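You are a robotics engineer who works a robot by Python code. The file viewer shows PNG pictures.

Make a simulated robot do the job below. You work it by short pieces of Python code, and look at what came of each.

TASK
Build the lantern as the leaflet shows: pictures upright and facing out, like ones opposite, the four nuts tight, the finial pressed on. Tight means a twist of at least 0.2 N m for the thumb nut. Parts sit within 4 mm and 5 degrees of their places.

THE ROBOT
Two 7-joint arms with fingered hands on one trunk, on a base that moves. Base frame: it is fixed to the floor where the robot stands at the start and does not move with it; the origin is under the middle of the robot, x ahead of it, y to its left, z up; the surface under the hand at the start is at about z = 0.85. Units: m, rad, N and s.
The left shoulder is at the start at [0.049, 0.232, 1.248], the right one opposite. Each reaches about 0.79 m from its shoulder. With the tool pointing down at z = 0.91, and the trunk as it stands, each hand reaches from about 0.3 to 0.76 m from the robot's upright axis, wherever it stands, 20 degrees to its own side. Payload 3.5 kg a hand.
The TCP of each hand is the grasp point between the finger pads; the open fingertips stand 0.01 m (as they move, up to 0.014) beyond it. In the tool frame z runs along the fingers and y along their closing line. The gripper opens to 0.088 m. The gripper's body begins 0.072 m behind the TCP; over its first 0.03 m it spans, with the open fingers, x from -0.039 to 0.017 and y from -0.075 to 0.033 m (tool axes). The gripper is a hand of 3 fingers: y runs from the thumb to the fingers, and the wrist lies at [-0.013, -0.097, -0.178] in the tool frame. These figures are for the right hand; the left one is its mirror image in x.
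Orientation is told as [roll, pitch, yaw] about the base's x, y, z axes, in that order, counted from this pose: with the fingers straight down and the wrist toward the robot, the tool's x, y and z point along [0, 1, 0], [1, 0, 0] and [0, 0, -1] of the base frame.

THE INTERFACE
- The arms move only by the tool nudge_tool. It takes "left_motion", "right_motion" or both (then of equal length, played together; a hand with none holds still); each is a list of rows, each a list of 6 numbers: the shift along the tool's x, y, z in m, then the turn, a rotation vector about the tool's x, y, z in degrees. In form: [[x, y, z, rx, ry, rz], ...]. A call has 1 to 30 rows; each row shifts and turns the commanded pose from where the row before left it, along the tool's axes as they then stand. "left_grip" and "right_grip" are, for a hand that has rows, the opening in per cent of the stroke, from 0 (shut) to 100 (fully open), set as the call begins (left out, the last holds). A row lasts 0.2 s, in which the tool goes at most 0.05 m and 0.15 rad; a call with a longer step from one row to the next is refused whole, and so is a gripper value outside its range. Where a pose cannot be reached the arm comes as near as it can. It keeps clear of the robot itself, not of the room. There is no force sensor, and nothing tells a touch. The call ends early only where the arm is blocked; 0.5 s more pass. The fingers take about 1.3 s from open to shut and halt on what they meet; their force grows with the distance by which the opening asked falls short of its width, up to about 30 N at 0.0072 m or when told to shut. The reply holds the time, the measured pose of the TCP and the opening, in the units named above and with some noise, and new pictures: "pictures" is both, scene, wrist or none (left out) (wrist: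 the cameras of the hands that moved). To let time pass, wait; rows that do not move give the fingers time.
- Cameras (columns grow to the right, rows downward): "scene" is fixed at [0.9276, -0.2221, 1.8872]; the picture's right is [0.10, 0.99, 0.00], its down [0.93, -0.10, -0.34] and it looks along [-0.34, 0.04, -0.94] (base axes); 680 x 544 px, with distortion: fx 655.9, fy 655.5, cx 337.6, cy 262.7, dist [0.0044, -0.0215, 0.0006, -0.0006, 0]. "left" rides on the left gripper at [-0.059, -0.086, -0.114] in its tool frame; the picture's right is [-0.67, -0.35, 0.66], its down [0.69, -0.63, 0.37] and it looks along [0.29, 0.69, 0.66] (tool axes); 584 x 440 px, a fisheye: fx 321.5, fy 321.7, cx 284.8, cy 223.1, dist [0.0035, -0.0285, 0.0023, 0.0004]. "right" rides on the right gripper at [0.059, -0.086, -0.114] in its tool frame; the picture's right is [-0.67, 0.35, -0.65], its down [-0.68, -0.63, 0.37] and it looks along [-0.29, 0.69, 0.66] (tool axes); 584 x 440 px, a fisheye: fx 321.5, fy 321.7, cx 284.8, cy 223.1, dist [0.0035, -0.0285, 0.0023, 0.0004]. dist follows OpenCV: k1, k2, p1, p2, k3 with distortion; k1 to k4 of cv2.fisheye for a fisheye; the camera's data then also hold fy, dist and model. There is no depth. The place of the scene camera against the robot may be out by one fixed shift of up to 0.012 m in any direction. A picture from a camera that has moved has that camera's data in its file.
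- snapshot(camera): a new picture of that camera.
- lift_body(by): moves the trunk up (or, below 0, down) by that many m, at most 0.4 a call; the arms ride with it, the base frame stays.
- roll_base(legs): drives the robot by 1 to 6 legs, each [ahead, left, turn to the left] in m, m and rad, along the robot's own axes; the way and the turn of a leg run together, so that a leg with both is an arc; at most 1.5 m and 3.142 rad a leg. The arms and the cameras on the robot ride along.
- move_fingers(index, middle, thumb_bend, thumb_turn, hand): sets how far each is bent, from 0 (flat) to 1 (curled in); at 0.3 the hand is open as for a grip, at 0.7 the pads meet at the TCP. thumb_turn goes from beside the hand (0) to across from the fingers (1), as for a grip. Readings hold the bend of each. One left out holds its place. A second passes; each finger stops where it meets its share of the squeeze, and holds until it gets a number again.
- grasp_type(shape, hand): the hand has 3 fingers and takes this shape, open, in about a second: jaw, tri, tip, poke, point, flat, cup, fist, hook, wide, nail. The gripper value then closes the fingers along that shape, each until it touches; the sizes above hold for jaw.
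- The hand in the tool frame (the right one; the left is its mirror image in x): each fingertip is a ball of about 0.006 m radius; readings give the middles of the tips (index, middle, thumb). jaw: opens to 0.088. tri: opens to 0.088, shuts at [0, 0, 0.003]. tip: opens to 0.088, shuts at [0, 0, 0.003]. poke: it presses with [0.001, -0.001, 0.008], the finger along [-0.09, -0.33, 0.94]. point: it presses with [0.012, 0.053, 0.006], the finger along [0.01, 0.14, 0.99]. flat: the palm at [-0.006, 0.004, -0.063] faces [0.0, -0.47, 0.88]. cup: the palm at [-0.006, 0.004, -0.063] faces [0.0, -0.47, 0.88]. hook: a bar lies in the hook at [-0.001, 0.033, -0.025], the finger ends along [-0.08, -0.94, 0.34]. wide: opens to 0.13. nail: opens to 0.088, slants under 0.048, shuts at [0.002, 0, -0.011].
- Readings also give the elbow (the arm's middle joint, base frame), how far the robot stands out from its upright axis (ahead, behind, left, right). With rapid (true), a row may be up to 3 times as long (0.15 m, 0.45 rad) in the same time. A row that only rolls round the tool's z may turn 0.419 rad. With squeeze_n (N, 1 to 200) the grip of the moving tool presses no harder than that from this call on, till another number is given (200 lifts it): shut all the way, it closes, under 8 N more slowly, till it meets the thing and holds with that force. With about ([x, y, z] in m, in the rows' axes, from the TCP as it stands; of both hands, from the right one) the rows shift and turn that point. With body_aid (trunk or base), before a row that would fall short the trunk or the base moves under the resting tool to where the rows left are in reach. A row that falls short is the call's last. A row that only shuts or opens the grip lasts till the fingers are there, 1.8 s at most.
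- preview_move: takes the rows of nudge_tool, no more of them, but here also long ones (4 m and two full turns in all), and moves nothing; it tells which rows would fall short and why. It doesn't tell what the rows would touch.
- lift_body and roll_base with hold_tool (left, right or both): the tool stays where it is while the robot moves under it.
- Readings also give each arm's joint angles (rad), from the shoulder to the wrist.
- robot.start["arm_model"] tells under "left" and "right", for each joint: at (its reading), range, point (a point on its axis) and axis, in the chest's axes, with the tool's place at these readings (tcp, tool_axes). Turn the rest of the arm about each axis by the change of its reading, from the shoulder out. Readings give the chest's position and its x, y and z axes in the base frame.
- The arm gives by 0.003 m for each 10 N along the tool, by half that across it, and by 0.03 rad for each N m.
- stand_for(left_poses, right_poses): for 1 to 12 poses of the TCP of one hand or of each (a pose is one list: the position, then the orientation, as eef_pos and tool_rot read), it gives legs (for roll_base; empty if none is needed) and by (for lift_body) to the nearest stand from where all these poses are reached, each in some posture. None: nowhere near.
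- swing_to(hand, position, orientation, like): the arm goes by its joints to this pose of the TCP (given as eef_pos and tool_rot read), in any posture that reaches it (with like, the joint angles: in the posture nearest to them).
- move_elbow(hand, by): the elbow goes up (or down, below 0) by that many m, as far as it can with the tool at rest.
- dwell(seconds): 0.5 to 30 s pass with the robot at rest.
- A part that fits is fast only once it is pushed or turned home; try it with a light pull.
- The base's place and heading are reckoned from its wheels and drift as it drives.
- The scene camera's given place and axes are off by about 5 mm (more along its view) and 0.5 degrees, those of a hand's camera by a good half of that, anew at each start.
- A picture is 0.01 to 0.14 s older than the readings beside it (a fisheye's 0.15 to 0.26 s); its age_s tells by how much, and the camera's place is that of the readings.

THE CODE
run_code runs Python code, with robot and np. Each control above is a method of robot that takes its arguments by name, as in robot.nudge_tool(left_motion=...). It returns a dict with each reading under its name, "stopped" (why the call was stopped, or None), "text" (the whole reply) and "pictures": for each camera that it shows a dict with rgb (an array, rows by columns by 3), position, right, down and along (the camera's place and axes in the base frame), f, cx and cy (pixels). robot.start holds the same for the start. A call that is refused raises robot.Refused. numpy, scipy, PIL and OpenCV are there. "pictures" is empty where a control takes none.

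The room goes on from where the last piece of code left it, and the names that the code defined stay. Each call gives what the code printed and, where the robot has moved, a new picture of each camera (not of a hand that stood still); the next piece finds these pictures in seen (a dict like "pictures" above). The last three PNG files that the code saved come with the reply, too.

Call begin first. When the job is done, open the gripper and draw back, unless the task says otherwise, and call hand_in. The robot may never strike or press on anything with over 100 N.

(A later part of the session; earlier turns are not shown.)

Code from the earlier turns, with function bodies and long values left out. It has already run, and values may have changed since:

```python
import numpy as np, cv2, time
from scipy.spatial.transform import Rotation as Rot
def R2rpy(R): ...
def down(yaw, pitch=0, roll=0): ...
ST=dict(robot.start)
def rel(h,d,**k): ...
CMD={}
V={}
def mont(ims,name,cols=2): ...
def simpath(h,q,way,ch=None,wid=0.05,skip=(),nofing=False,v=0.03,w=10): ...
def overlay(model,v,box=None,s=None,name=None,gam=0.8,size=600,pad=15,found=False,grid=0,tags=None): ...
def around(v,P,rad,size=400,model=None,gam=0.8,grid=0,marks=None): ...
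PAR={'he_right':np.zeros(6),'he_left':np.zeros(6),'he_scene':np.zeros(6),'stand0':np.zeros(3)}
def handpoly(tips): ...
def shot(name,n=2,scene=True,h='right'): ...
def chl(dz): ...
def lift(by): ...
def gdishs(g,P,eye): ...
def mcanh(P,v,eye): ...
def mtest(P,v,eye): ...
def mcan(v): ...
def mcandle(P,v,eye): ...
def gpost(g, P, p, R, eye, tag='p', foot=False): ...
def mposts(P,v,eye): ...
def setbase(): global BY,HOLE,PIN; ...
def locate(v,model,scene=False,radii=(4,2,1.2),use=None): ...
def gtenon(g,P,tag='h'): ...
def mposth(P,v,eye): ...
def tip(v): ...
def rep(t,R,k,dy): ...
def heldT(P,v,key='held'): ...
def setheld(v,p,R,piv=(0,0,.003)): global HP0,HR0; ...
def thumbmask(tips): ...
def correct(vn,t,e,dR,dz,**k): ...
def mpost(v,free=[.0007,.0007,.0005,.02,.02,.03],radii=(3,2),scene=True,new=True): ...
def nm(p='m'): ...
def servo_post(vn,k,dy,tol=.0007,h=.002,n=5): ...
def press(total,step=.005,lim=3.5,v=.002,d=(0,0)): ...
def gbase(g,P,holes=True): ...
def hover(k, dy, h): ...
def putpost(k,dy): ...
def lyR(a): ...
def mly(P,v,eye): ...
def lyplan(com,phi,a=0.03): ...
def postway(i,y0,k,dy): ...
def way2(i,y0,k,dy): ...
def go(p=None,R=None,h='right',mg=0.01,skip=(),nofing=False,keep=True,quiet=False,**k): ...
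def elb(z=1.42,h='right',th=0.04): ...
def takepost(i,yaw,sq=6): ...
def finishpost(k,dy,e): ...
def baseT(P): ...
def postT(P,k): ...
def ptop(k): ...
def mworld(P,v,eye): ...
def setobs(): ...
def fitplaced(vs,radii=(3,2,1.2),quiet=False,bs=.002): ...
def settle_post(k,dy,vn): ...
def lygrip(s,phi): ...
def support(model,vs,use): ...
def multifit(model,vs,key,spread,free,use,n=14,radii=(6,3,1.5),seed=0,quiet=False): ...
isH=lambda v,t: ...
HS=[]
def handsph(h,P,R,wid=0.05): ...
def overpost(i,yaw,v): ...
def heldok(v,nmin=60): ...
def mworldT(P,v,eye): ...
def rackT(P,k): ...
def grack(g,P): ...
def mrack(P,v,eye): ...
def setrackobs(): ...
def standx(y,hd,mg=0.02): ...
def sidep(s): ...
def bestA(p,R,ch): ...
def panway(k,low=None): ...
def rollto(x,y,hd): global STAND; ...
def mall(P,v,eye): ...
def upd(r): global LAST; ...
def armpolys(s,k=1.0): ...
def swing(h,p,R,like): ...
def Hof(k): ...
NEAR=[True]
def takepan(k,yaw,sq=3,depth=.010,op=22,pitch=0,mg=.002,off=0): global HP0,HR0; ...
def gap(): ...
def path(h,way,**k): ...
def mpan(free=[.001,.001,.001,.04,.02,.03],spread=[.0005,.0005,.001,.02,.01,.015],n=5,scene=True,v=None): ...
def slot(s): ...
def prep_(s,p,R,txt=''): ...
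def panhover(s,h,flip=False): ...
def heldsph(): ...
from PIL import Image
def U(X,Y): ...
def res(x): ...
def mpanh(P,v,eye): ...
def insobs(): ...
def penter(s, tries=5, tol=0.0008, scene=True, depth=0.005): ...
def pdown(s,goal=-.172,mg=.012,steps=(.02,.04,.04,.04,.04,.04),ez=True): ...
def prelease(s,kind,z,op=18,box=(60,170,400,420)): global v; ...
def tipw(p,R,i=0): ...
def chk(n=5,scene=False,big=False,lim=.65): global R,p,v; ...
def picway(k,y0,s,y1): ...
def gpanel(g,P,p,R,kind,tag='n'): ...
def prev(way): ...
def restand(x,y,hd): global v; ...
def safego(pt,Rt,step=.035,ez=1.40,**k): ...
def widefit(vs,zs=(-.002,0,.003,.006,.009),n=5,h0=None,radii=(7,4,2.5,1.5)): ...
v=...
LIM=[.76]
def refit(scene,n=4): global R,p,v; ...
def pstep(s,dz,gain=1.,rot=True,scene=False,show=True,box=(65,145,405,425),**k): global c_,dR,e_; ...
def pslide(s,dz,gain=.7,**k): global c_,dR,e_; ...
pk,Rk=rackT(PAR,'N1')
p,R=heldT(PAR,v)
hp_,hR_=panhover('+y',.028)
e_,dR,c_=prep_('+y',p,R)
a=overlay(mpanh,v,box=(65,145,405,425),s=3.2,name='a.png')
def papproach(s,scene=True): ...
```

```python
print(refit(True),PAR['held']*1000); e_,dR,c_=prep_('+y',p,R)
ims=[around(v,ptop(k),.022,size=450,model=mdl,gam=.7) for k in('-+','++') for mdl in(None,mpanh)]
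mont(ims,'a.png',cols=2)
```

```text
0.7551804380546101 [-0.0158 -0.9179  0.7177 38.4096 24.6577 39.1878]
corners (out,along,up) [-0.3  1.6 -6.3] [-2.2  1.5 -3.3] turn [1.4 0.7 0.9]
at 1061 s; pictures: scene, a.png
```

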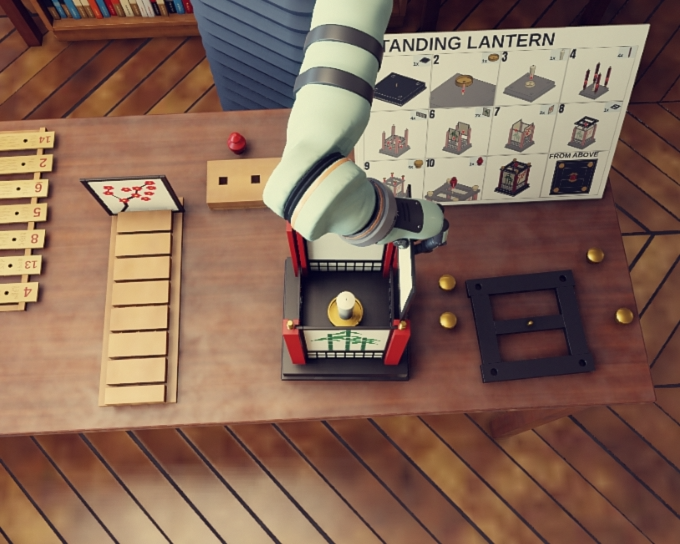

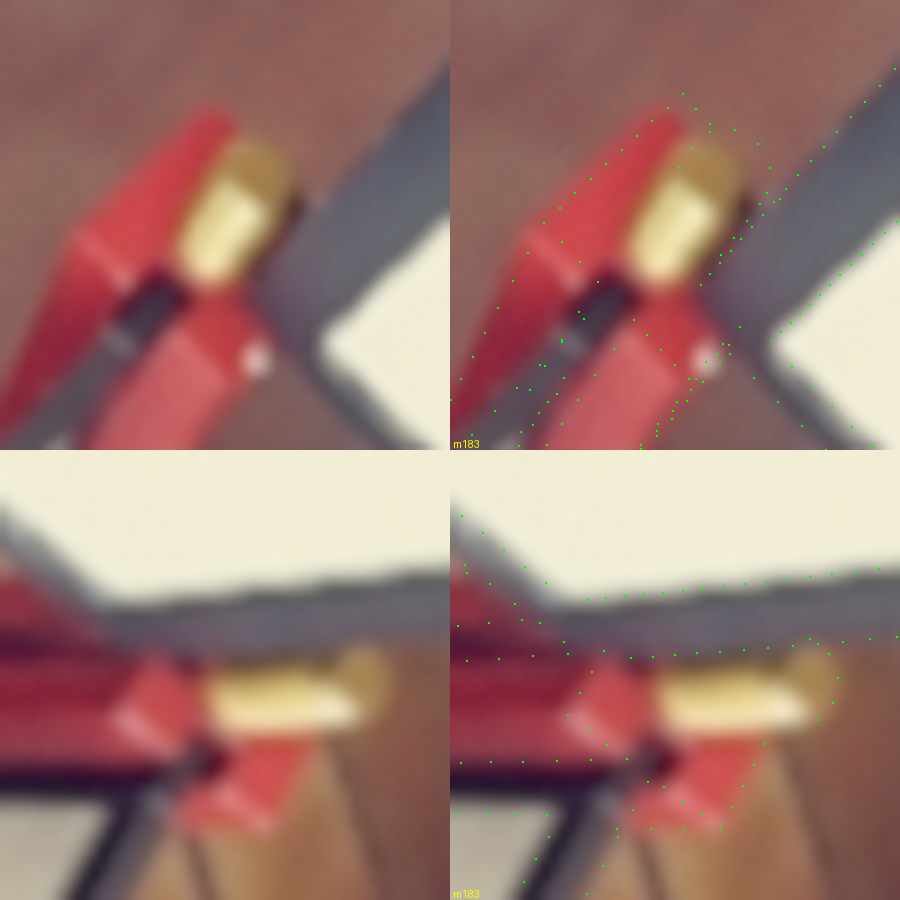

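```python
pstep('+y',-.001,scene=True,show=False)
pstep('+y',-.004,gain=.7,scene=True,show=False)
ims=[around(v,ptop(k),.022,size=450,model=mdl,gam=.7) for k in('-+','++') for mdl in(None,mpanh)]
mont(ims,'a.png',cols=2)
```

```text
m184 1062.1 err [ 1.2  1.1 -2.2] 0.71 [-0.1 -0.8  0.8 50.1 25.4 37.1] elz 1.41
corners (out,along,up) [-0.3 -0.3 -5.9] [-1.4 -0.3 -5.7] turn [0.1 0.6 0.5] 
m185 1063.4 err [0.7 1.2 0.4] 0.72 [-0.1 -0.7  0.9 45.  21.2 34.4] elz 1.41
corners (out,along,up) [-0.7  0.5 -8.8] [-0.8  0.5 -9.1] turn [-0.1 -0.2  0. ]
at 1063 s; pictures: scene, right, a.png
```

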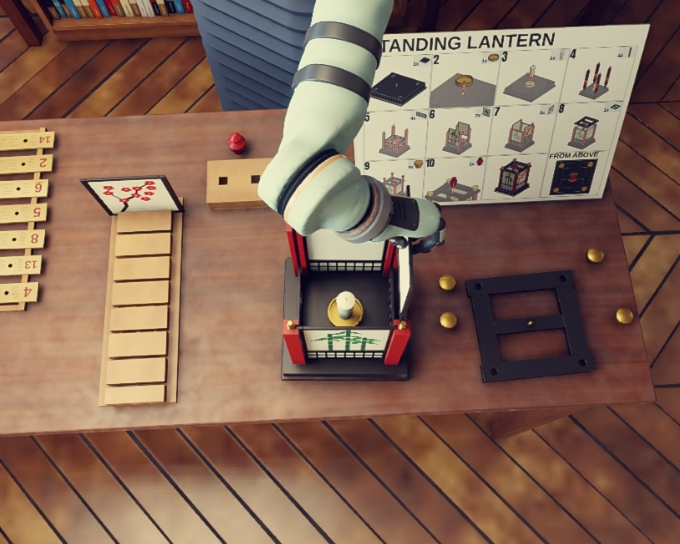

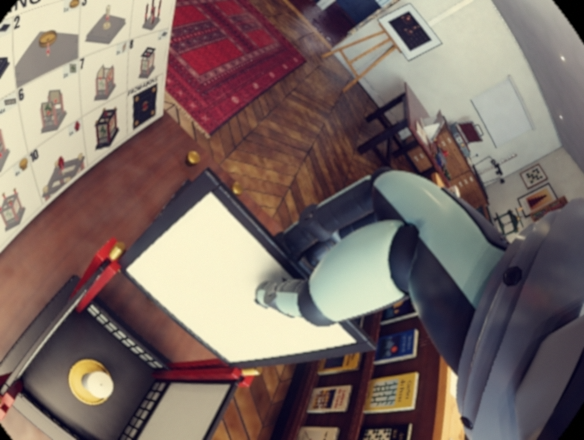

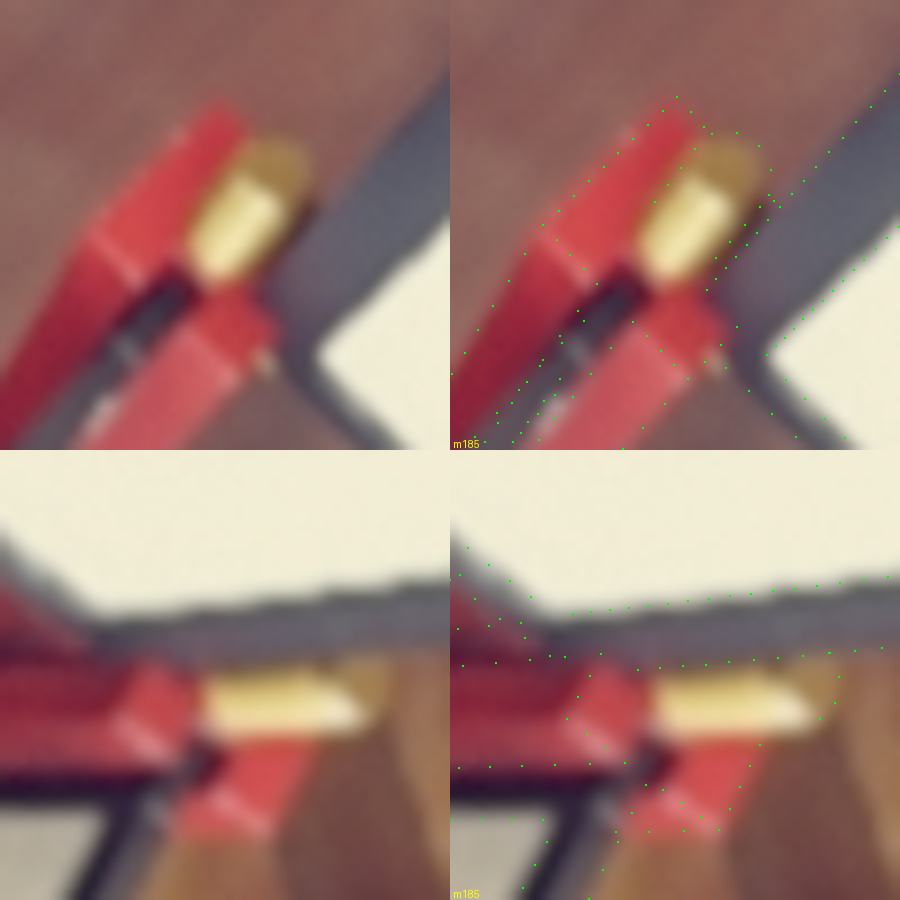

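```python
LIM[0]=.6
ok=pdown('+y',goal=-.136,steps=(.015,.03,.03,.03,.03,.03)); print(ST['right_joint angles'],ST['right_elbow'])
```

```text
m186 1065.0 err [-0.9  1.4 -2. ] 0.78 [-0.2 -0.6  1.1 53.7 22.7 35.7] top [-0.2  1.2 99.1] elz 1.41
corners (out,along,up) [ -0.8   0.9 -24.8] [ -0.9   0.9 -25. ] turn [-0.1  0.3  0. ] 
m187 1066.9 err [ 0.5  1.  -1.5] 0.82 [ 0.1 -0.9  1.3 37.7 23.4 43.2] top [-0.  -1.  68.3] elz 1.38
corners (out,along,up) [  0.3  -1.1 -55.7] [  1.1  -1.1 -55.8] turn [-0.  -0.4 -0.4] 
m188 1068.7 err [-0.3  1.3 -0.9] 0.76 [-0.  -1.   1.2 45.1 22.  42.8] top [-0.2  0.9 38.3] elz 1.35
corners (out,along,up) [ -0.5   0.2 -85.4] [  0.4   0.2 -86. ] turn [-0.3 -0.1 -0.4] 
m189 1070.4 err [-1.2  2.6 -1.1] 0.77 [-0.1 -0.7  1.1 56.4 19.5 37.5] top [0.5 0.5 7.2] elz 1.33
corners (out,along,up) [  -0.6   -0.7 -116.2] [  -0.4   -0.7 -117.4] turn [-0.5  0.4 -0.1] 
m190 1071.9 err [-0.1  1.7 -1.6] 0.84 [ 0.  -0.4  1.4 56.6 23.1 37.2] top [  0.4  -0.4 -13.1] elz 1.31
corners (out,along,up) [  -0.6   -1.1 -136.7] [  -0.5   -1.1 -137.4] turn [-0.3  0.4 -0.1] 
bottom at -137.0 (0.045, 'fing', 'P-+')
[1.421, 0.572, 2.189, 1.005, 1.56, 1.845, 0.578] [0.3978, -0.1535, 1.311]
at 1072 s; pictures: scene, right
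```

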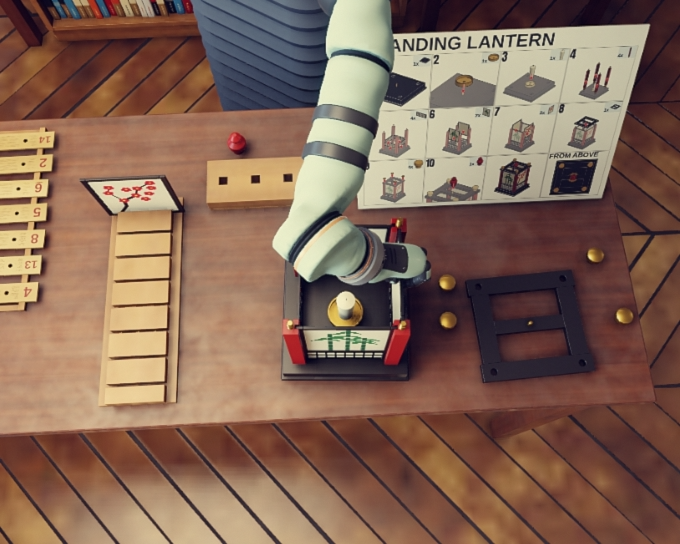

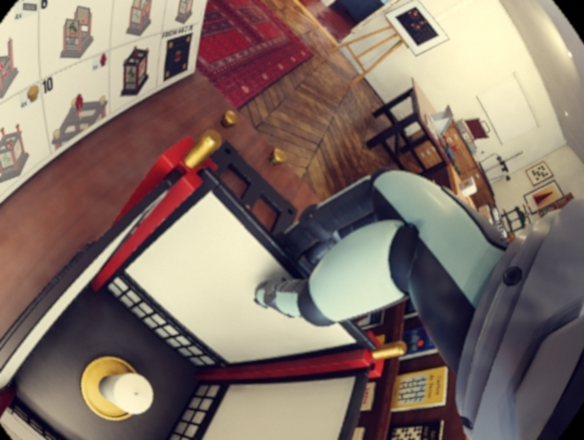

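```python
prelease('+y','P',.05,op=20,box=(60,100,430,430))
rel('right',(0,0,.04),v=.01,quiet=True); safego(CMD['right'][0]+[0,0,.08],CMD['right'][1],v=.02)
q_=np.array(ST['right_joint angles']); print(q_,ST['chest position'])
way=[(np.array([.58,-.38,1.17]),down(110))]+picway('N3',177.5,'-y',90)
for i in (3,4,5,6,7): print(i,simpath('right',q_,way[:i],wid=.016,skip=('kN3',),ch=chl(-.04)))
prev(way)
```

```text
r at [ 0.6638 -0.1092  1.0614] [-1.  -2.9 86.6] err [-0.1  1.7 -1.5] [0.1 0.2 0.1] w 0.0151 t 1073.3
r at [ 0.6643 -0.1096  1.182 ] [-1.3 -3.  86.5] err [ 0.4  1.3 -0.9] w 0.015 q [1.7 0.7 2.2 1.1 1.2 1.9 0.6] elz 1.41 (0.157, 'palm', 'P++')
[1.731 0.665 2.21  1.073 1.23  1.883 0.609] [-0.0831, -0.2217, 1.3245]
3 {'mm': 0.03, 'm6': 2.14, 'n6': 1.29, 'cl': (0.062, 'fing', 'P--'), 'ez': 1.38, 'qend': array([ 2.41,  1.8 ,  2.54,  1.48, -0.85,  1.34, -0.4 ])}
4 {'mm': 0.03, 'm6': 2.14, 'n6': 1.29, 'cl': (0.062, 'fing', 'P--'), 'ez': 1.38, 'qend': array([ 2.66,  1.26,  2.01,  1.63, -0.56,  1.64, -0.88])}
5 {'mm': 0.03, 'm6': 2.55, 'n6': 1.29, 'cl': (0.062, 'fing', 'P--'), 'ez': 1.38, 'qend': array([ 2.24,  1.44,  2.46,  0.73, -0.54,  2.55, -0.47])}
6 {'mm': 0.03, 'm6': 2.55, 'n6': 1.29, 'cl': (0.062, 'fing', 'P--'), 'ez': 1.38, 'qend': array([2.08, 0.96, 2.16, 1.12, 0.71, 1.96, 0.51])}
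7 {'mm': 0.03, 'm6': 2.55, 'n6': 1.29, 'cl': (0.044, 'fing', 'P+-'), 'ez': 1.37, 'qend': array([1.69, 0.95, 2.48, 1.19, 1.04, 1.69, 0.38])}
every row is in reach
right fingertips at the last pose, as now bent (base frame): [[0.642, -0.232, 1.052], [0.657, -0.235, 1.053], [0.647, -0.263, 1.053]]
at 1079 s; pictures: scene, right, a.png
```

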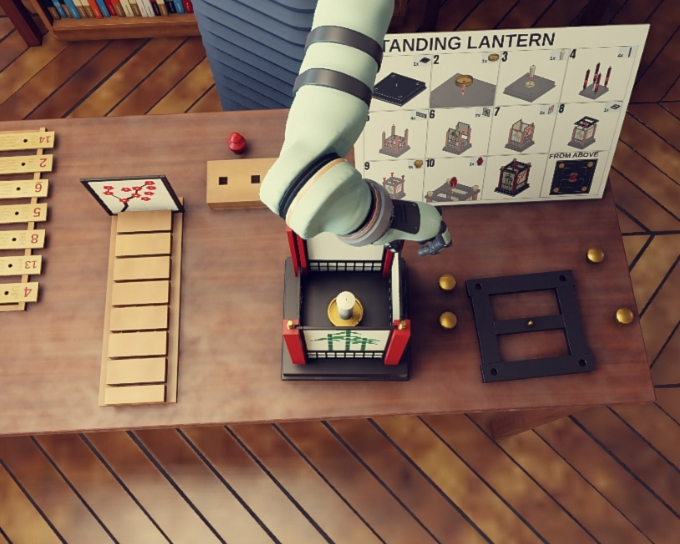

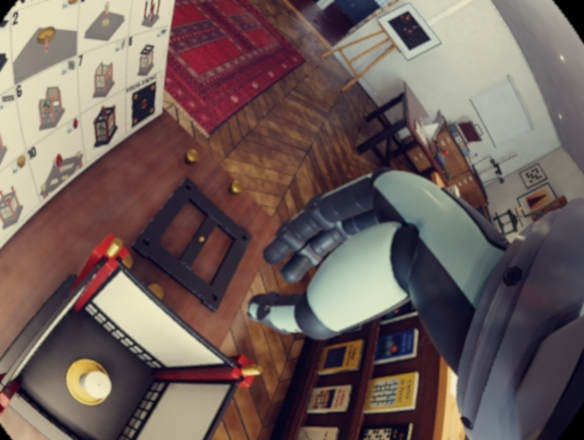

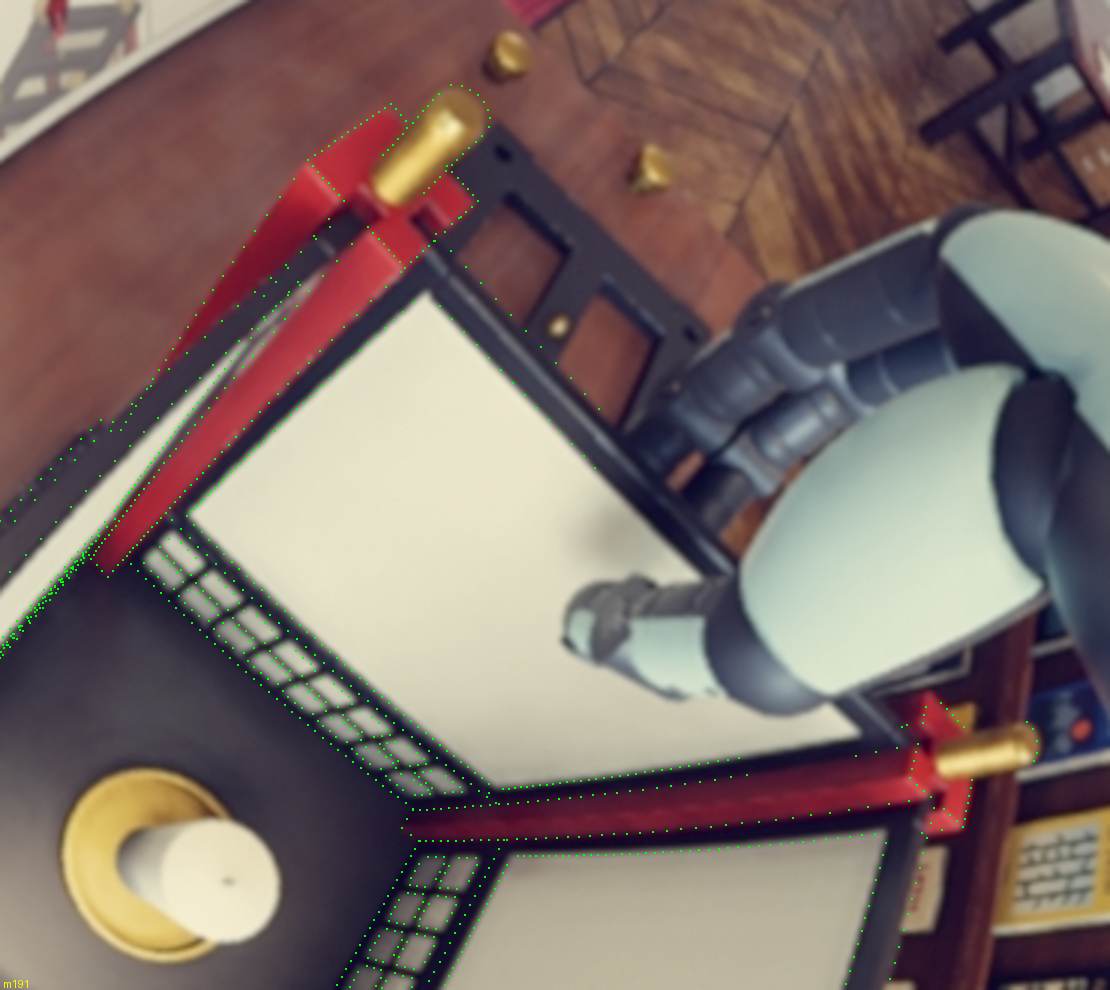

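```python
go([.58,-.33,1.18],down(90),grip=18); go([.50,-.42,1.16],down(130)); lift(-.07); pk,Rk=rackT(PAR,'N3'); go(np.r_[pk[0]+.003,pk[1],1.07],down(177.5))
takepan('N3',177.5,sq=4,depth=.02,op=18,pitch=-1.5)
rel('right',(0,0,.01),v=.003,quiet=True); chk(scene=True,lim=.5)
p,R=heldT(PAR,v); print(p,np.degrees(Rot.from_matrix(R).as_rotvec()),PAR['kN3'])
assert p[2]>.861
rel('right',(0,0,.025),v=.004,quiet=True); chk(scene=True,big=True,lim=.6)
rel('right',(0,0,.06),v=.012,quiet=True); rel('right',(0,0,.05),v=.015,quiet=True); chk(scene=True,big=True,lim=.7)
a=overlay(mpanh,v,box=(65,145,405,425),s=3,name='a.png')
```

```text
r at [ 0.5816 -0.3292  1.1764] [-0.  -0.3 90.2] err [ 1.6  0.8 -3.6] w 0.014 q [ 2.   1.   2.2  1.5  0.7  2.  -0.1] elz 1.47 (0.162, 'palm', 'P--')
r at [ 0.5018 -0.4184  1.157 ] [ -0.1  -0.2 130.2] err [ 1.8  1.6 -3. ] w 0.014 q [ 2.1  1.2  2.2  1.5  0.1  1.9 -0.6] elz 1.49 (9, '', '')
lift None {} [-0.0779, -0.2144, 1.2497]
r at [ 0.4423 -0.4947  1.067 ] [ -0.4   0.  177.8] err [-0.3  2.4 -3. ] w 0.014 q [ 2.1  1.2  2.1  1.7 -0.1  1.5 -1.2] elz 1.42 (0.132, 'palm', 'kN3')
r at [ 0.442  -0.4945  1.0096] [ -0.3  -1.5 177.3] err [-0.7  2.8 -3. ] w 0.014 q [ 2.   1.3  2.4  1.6 -0.1  1.4 -1.1] elz 1.38 (9, '', '')
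m192 seen-cmd [-1.2  3.5 -4.5] [ 0.35 -0.07 -0.23] fit 190 0.17
r at [ 0.4432 -0.4976  0.9772] [ -0.2  -1.5 177.4] err [-0.5  2.5 -4. ] w 0.014 q [ 1.9  1.3  2.5  1.6 -0.1  1.4 -1.1] elz 1.36 (9, '', '')
m193 seen-cmd [-0.7  2.1 -4.3] [ 0.29 -0.06 -0.09] fit 177 0.19
off [ 0.3 -0.7 -0.7]
r at [ 0.4433 -0.4974  0.9772] [ -0.2  -1.5 177.3] err [-0.4  2.7 -4. ] [ 0.2  0.  -0.2] w 0.0 t 1093.0
0.0011 [[0.0073, 0.0052, 0.0041], [-0.0079, 0.0064, 0.0032], [-0.0001, -0.0072, 0.0025]]
m194 1095.5 0.87 [ -1.1  -0.7   1.1  -8.9  -8.  -10.3] tips y [0.0052, 0.0064, -0.0072]
[ 0.44   -0.4953  0.8685] [ 0.6026  2.0152 -2.0996] [ 0.4396 -0.4971  0.8556 -0.0455  0.0257]
0.7 [ -1.1  -0.9   4.1  77.1  23.3 -76.8]
0.61 [ -1.2  -1.5  -0.7  57.3  23.  -73.7]
0.59 [ -1.2  -1.2  -0.4  60.3  22.2 -72.6]
m195 1098.0 0.7 [ -1.1  -0.9   4.1  77.1  23.3 -76.8] tips y [0.0036, 0.0064, -0.0077]
m196 1101.2 0.75 [ -1.3  -2.7   2.1  62.7  38.5 -95.1] tips y [0.0036, 0.0064, -0.0077]
at 1101 s; pictures: scene, right, left, a.png
```

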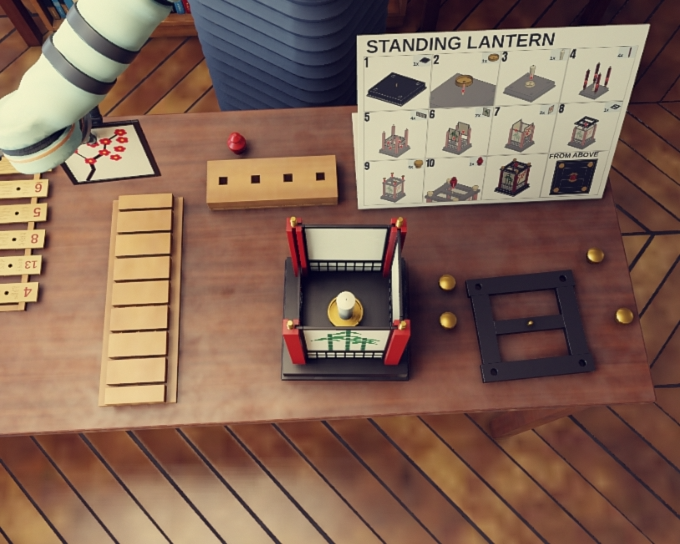

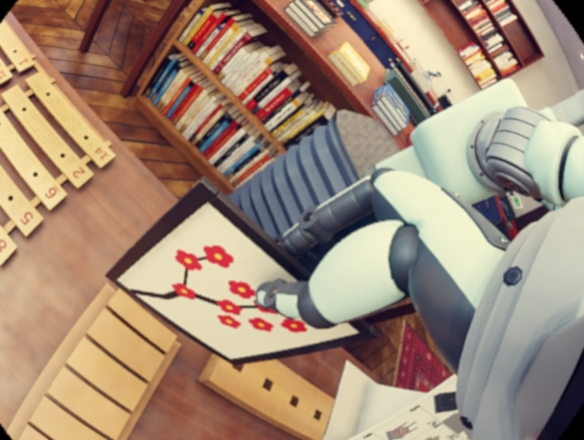

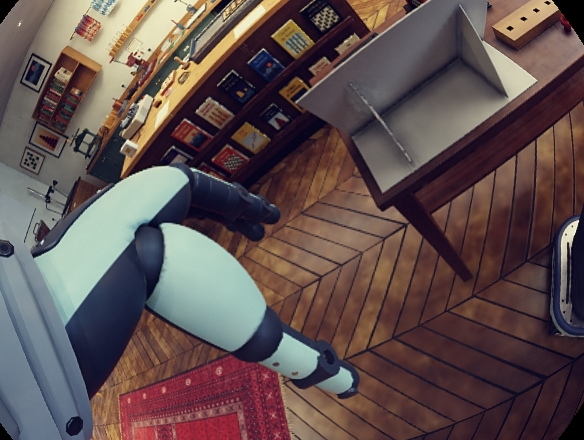

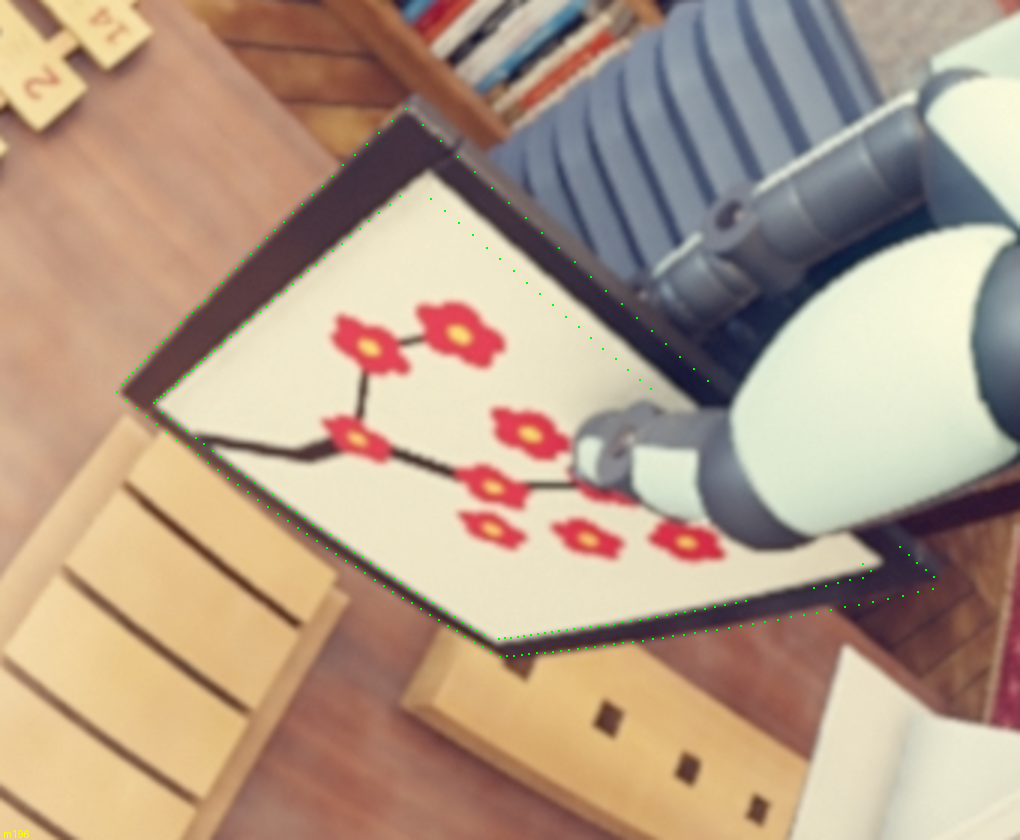

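```python
widefit([v,v+'s'],zs=(-.002,0),h0=[-.001,-.001,.001,.07,.03,-.09],n=5)
NEAR[0]=False; heldsph(); lift(.07)
hp_,hR_=panhover('-y',.04); print(hp_,np.degrees(R2rpy(hR_)))
go(np.array([.49,-.44,1.23]),down(130),v=.02,w=6); go(np.array([.57,-.37,1.255]),down(90),v=.02,w=6)
safego(np.r_[hp_[:2],1.255],hR_,step=.07,v=.02,w=6)
LIM[0]=.78
refit(True); hp_,hR_=panhover('-y',.028); go(hp_,hR_,v=.006,mg=.003,w=1)
print(refit(True),PAR['held']*1000); e_,dR,c_=prep_('-y',p,R); print('picture faces',R[:,0].round(2))
a=overlay(mpanh,v,box=(65,145,405,425),s=3.2,name='a.png')
```

```text
0.87 [ -1.2  -1.2  -0.1  82.4  35.7 -96.1]
0.87 [ -1.2  -1.2  -0.   82.7  35.4 -96.1]
lift None {} [-0.0842, -0.2228, 1.3163]
[ 0.6486 -0.247   1.2348] [-2.1116 -4.8223 78.9502]
r at [ 0.4902 -0.44    1.2275] [ -0.5  -0.2 130.2] err [ 0.2  0.  -2.5] w 0.0012 q [ 2.1  1.1  1.9  1.5 -0.   2.3 -1. ] elz 1.49 (0.16, 'held', 'P--')
r at [ 0.5697 -0.3697  1.2525] [ 0.2 -0.2 90.1] err [-0.3  0.3 -2.5] w 0.0012 q [ 2.   1.   1.9  1.4  0.4  2.5 -0.4] elz 1.47 (0.137, 'held', 'P--')
r at [ 0.6482 -0.2458  1.2523] [-1.8 -5.  79.1] err [-0.4  1.2 -2.7] w 0.0 q [1.7 0.8 1.8 1.3 1.  2.5 0.1] elz 1.41 (0.043, 'held', 'P--')
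0.75 [ -1.   -1.5   0.7  25.   51.2 -77.9]
0.74 [ -1.1  -1.4   1.   27.1  52.6 -77.3]
0.58 [ -0.9  -1.8   3.8  41.1  60.4 -87.2]
r at [ 0.6496 -0.245   1.2201] [-3.  -1.6 79.8] err [ 0.8  1.8 -3.6] w 0.0 q [1.6 0.7 1.8 1.3 1.1 2.4 0.1] elz 1.39 (0.013, 'held', 'P--')
0.78 [ -1.   -1.    1.2  31.2  40.1 -55.7]
0.78 [ -1.   -0.9   1.2  31.5  40.2 -55.4]
0.63 [ -0.9  -1.3   3.5  27.3  38.8 -56.5]
0.7809797881591946 [ -1.0336  -0.9174   1.2477  30.8874  39.6579 -54.9027]
corners (out,along,up) [-5.1  1.8 25. ] [-1.8  1.8 26.2] turn [ 0.5 -0.1 -1.5] 
picture faces [-0.12 -0.99  0.  ]
at 1114 s; pictures: scene, right, left, a.png
```

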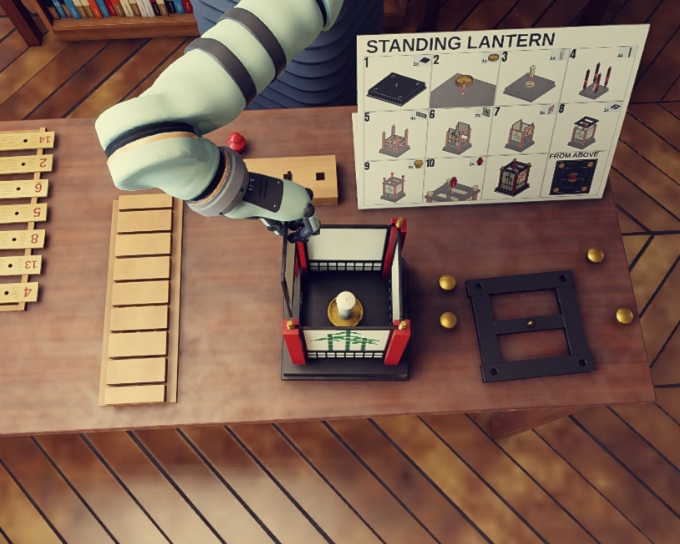

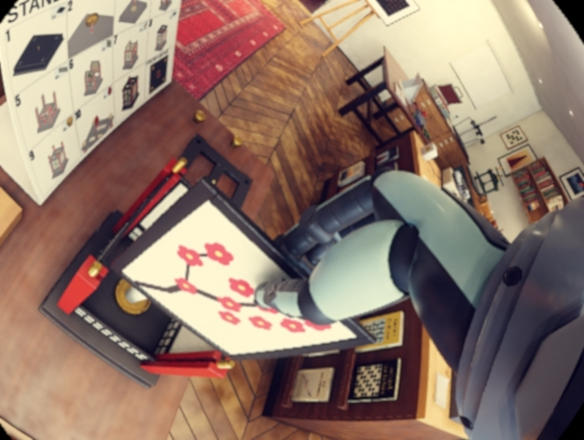

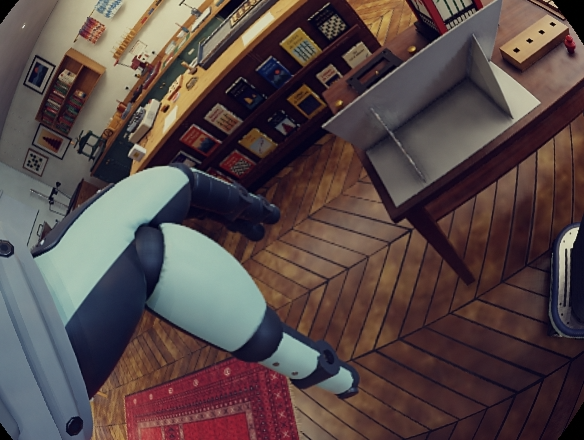

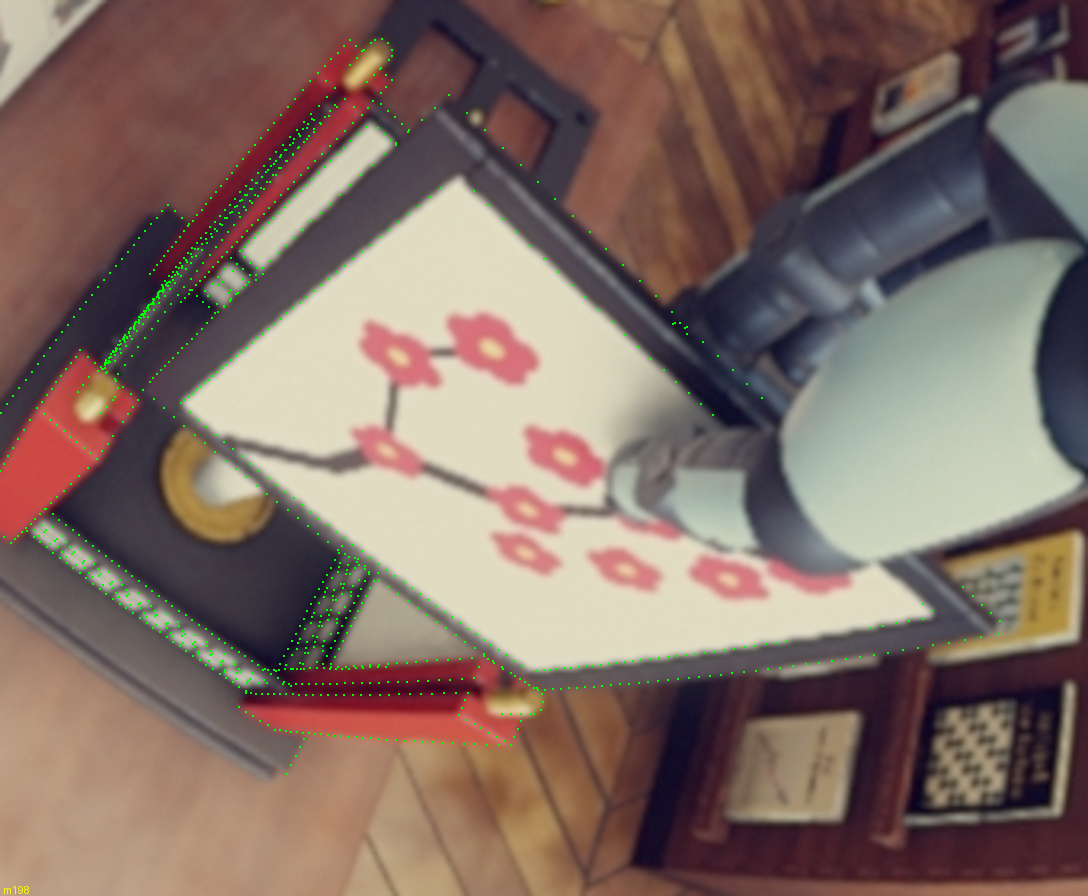

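```python
elb(1.47); LIM[0]=.7; refit(True); e_,dR,c_=prep_('-y',p,R)
print(papproach('-y')); print(ST['right_fingertips'])
```

```text
corners (out,along,up) [-2.5  1.3 25.4] [-2.2  1.3 25.6] turn [ 0.1 -0.5 -0.1] 
m200 1116.6 err [-0.1  1.8 -1.3] 0.76 [ -1.2  -0.9   1.1  38.4  45.5 -78.4] elz 1.47
corners (out,along,up) [-0.9  0.2 21.7] [-0.6  0.2 21.9] turn [ 0.1 -0.2 -0.1] 
m201 1118.6 err [-1.4  2.1 -2.2] 0.73 [ -1.2  -0.6   1.4  40.1  46.6 -79. ] elz 1.46
corners (out,along,up) [ 0.8 -1.   4.4] [ 0.7 -1.   4.4] turn [ 0.  -0.2  0. ] 
m202 1119.7 err [-0.5  3.1 -0.2] 0.73 [ -1.2  -0.8   1.2  40.   47.2 -79.2] elz 1.45
corners (out,along,up) [-0.2 -0.   2.1] [-0.1 -0.   2. ] turn [-0.  -0.2 -0. ] 
m203 1121.5 err [-0.7  2.5 -2.1] 0.73 [ -1.3  -0.4   1.8  40.9  45.5 -75. ] elz 1.45
corners (out,along,up) [-0.1  0.  -6.7] [ 0.6  0.  -6.5] turn [ 0.1 -0.2 -0.3] 
True
[[0.0072, 0.0054, 0.0041], [-0.0071, 0.0061, 0.0032], [-0.0004, -0.0076, 0.0034]]
at 1121 s; pictures: scene, right, a.png
```

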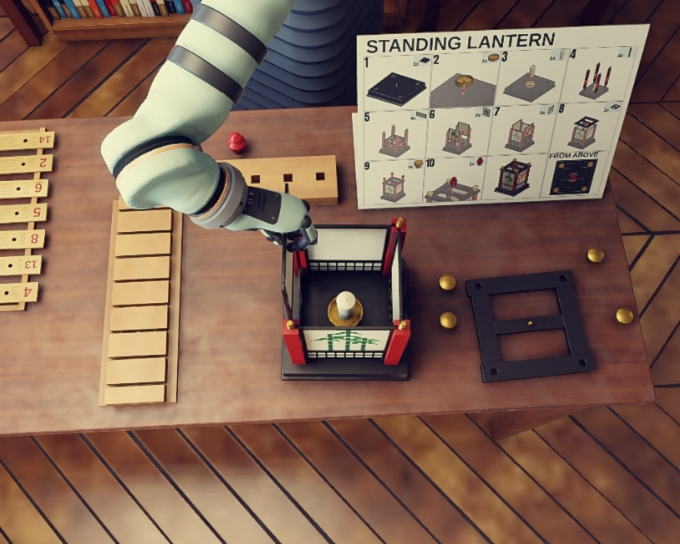

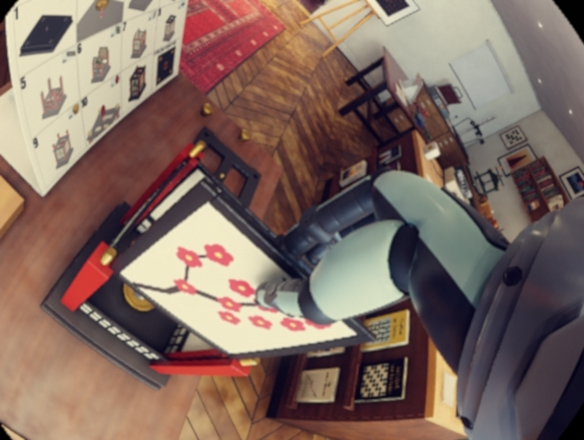

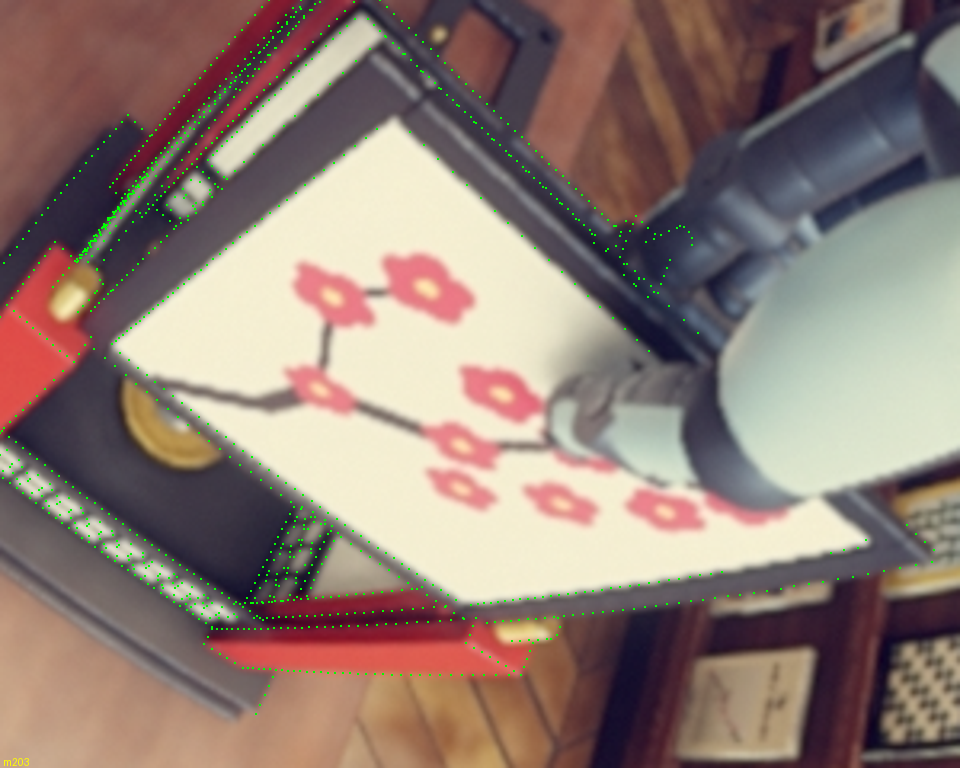

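```python
LIM[0]=.6
ok=pdown('-y',goal=-.136,steps=(.015,.03,.03,.03,.03,.03)); print(ST['right_joint angles'],ST['right_elbow'])
if ok and e_[2]<-.132:
    prelease('-y','P',.05,op=20,box=(60,100,430,430))
    rel('right',(0,0,.04),v=.01,quiet=True); safego(CMD['right'][0]+[0,0,.08],CMD['right'][1],v=.02)
```

```text
m204 1123.1 err [-2.4  0.8 -1.4] 0.8 [ -1.2  -0.8   1.2  34.4  45.3 -78.3] top [  0.6   0.6 102.6] elz 1.44
corners (out,along,up) [  0.3   0.9 -21.5] [  0.5   0.9 -21.2] turn [ 0.1  0.1 -0.1] 
m205 1124.8 err [ 0.2  1.7 -1.6] 0.74 [ -1.3  -0.6   1.5  39.2  47.2 -78.4] top [ 0.1 -0.1 72.6] elz 1.43
corners (out,along,up) [  0.    0.  -51.4] [  0.4   0.  -51.3] turn [ 0.  -0.1 -0.2] 
m206 1126.6 err [-1.2  2.5 -3.3] 0.72 [ -0.9  -0.8   0.9  32.   27.1 -65.9] top [ 0.2 -1.5 41.9] elz 1.4
corners (out,along,up) [ -1.5   1.2 -83.5] [  0.5   1.1 -80.7] turn [ 1.2  0.3 -0.9] 
m207 1128.3 err [ 1.   1.5 -0.7] 0.77 [ -0.9  -1.5  -0.4  41.4  53.2 -77.9] top [ 0.2  1.2 14.3] elz 1.36
corners (out,along,up) [  -0.3    1.3 -109.8] [   0.2    1.3 -109.7] turn [ 0.1  0.1 -0.2] 
m208 1130.1 err [ 0.7  0.7 -1.3] 0.68 [ -0.9  -1.6  -0.5  43.   49.3 -76.7] top [  0.1   0.3 -11.2] elz 1.33
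corners (out,along,up) [  -0.6    0.8 -135.5] [   0.2    0.8 -134.9] turn [ 0.2  0.2 -0.3] 
bottom at -135.2 (0.046, 'fing', 'P+-')
[1.44, 0.731, 2.267, 1.293, 1.414, 1.96, 0.227] [0.417, -0.1866, 1.3284]
r at [ 0.6489 -0.2485  1.0592] [-3.1 -2.5 79.7] err [ 0.7  0.7 -1.2] [ 0.4 -0.1 -0.3] w 0.0158 t 1131.4
r at [ 0.6476 -0.2469  1.1784] [-3.2 -2.6 80. ] err [-0.6  2.3 -2. ] w 0.0158 q [1.9 0.9 2.3 1.4 1.  1.8 0.4] elz 1.46 (0.158, 'palm', 'P--')
at 1137 s; pictures: scene, right, a.png
```

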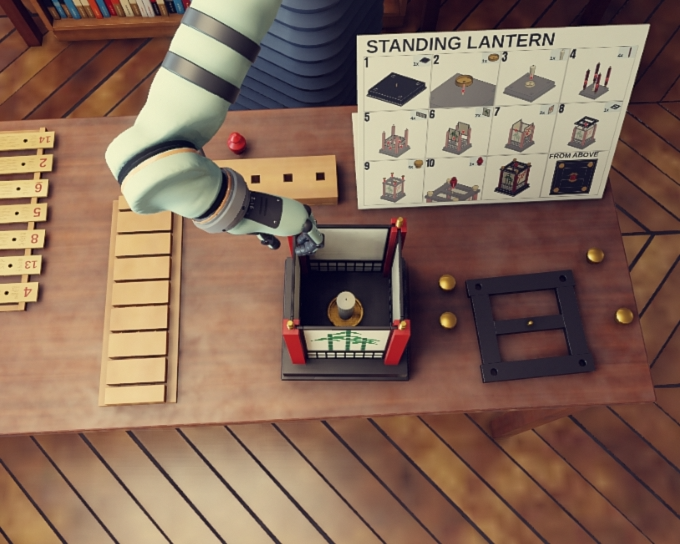

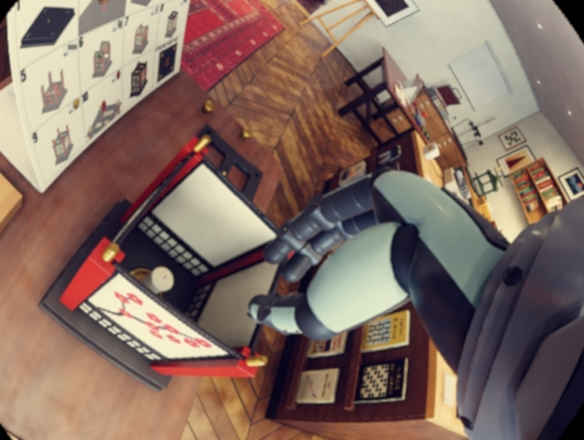

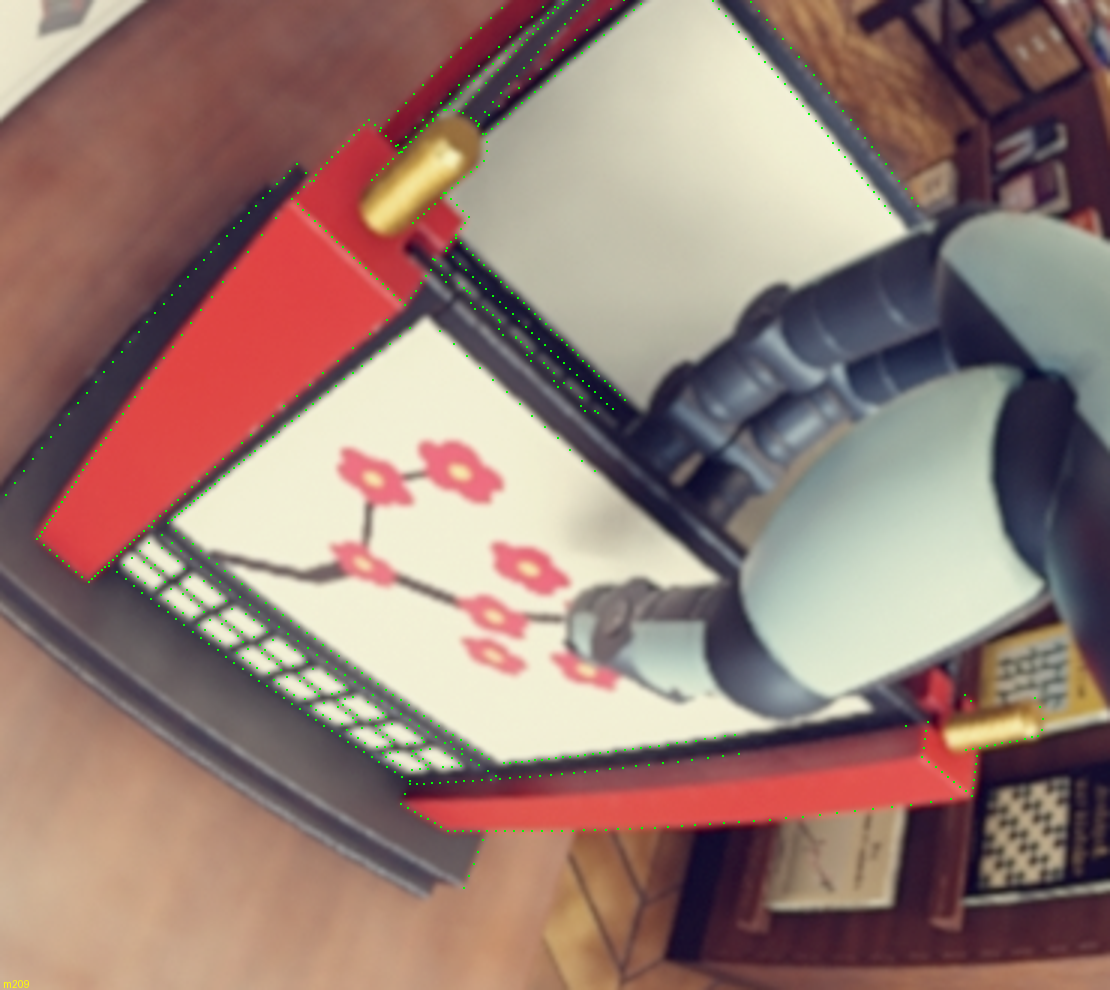

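```python
print(standx(.05,55),standx(.05,50))
go([.62,-.27,1.23],down(60),v=.02); elb(1.5)
restand(-.01,.04,50)
print(ST['right_joint angles'],ST['right_elbow'],ST['chest position'])
```

```text
0.01606000000000001 0.01606000000000001
r at [ 0.618  -0.2681  1.2293] [ 0.2 -0.4 59.8] err [-2.   1.9 -0.7] w 0.0158 q [2.  0.8 2.1 1.6 1.1 1.7 0.6] elz 1.49 (9, '', '')
None {} [-0.0078, 0.0422, 0.876]
stand4 [ 2.3  1.5 -1.8] +- [0.7 0.6 1.6]
v_m210 [ 0.  -0.   0.8 -4.5  2.4 -0. ] 
{'m210': (822, 0.66)}
[ 0.677  -0.0779  1.2291] [ 0.6769 -0.078   1.2293]
[2.028, 0.761, 2.058, 1.606, 1.112, 1.745, 0.606] [0.4359, 0.0281, 1.4943] [-0.0203, 0.0262, 1.3245]
at 1143 s; pictures: scene, right, left
```

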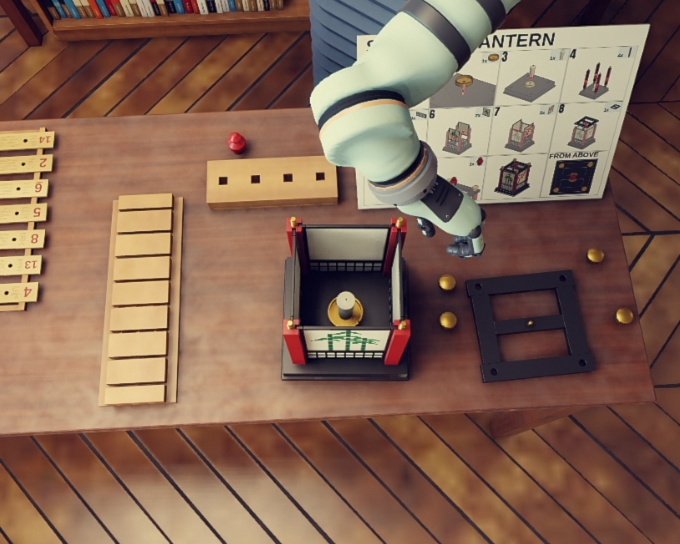

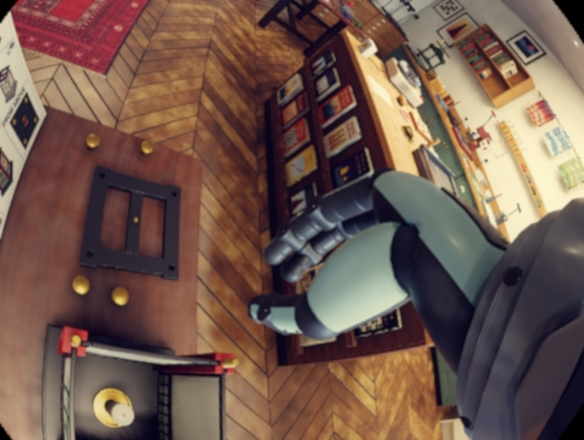

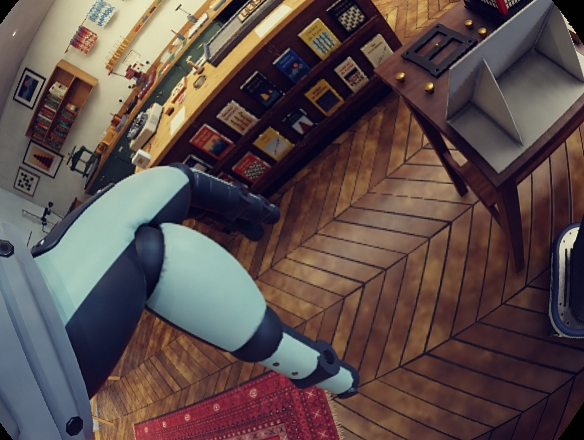

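```python
def wshot(name,scene=True,n=2):
    shot(name,n,scene=scene); V[name]['polys']=handpoly(V[name]['tips'])
go([.66,-.16,1.19],down(20)); wshot('g1')
go([.72,.05,1.17],down(20)); lift(-.08); go([.76,.10,.98],down(10)); wshot('g2')
go([.72,.15,.97],down(60)); wshot('g3')
ims=[Image.fromarray(np.clip(V[k]['rgb'],0,255).astype(np.uint8)) for k in('g1','g2','g3')]
mont(ims,'a.png',cols=2)
```

```text
r at [ 0.6597 -0.1583  1.1901] [ 0.1 -0.1 20.2] err [-0.3  1.7  0.1] w 0.0158 q [1.8 0.7 2.  1.9 1.5 1.6 0.9] elz 1.44 (9, '', '')
r at [0.7187 0.0499 1.1714] [ 0.  -0.1 20.2] err [-1.3 -0.1  1.4] w 0.0158 q [1.7 0.2 2.  1.6 1.7 1.4 1.6] elz 1.38 (9, '', '')
lift None {} [-0.0115, 0.0369, 1.2389]
Traceback (most recent call last):
  File "code199", line 5, in <module>
    go([.72,.05,1.17],down(20)); lift(-.08); go([.76,.10,.98],down(10)); wshot('g2')
                                             ~~^^^^^^^^^^^^^^^^^^^^^^^^
  File "code73", line 6, in go
    safe([(p,R)],h,mg,skip=skip,nofing=nofing)
    ~~~~^^^^^^^^^^^^^^^^^^^^^^^^^^^^^^^^^^^^^^
AssertionError: {'mm': 0.53, 'm6': 1.66, 'n6': 1.3, 'cl': (-0.009, 'upper', 'leaf'), 'ez': 1.15, 'qend': array([1.29, 0.13, 1.66, 1.37, 1.96, 1.3 , 2.17])}
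at 1151 s; pictures: scene, right, left
```

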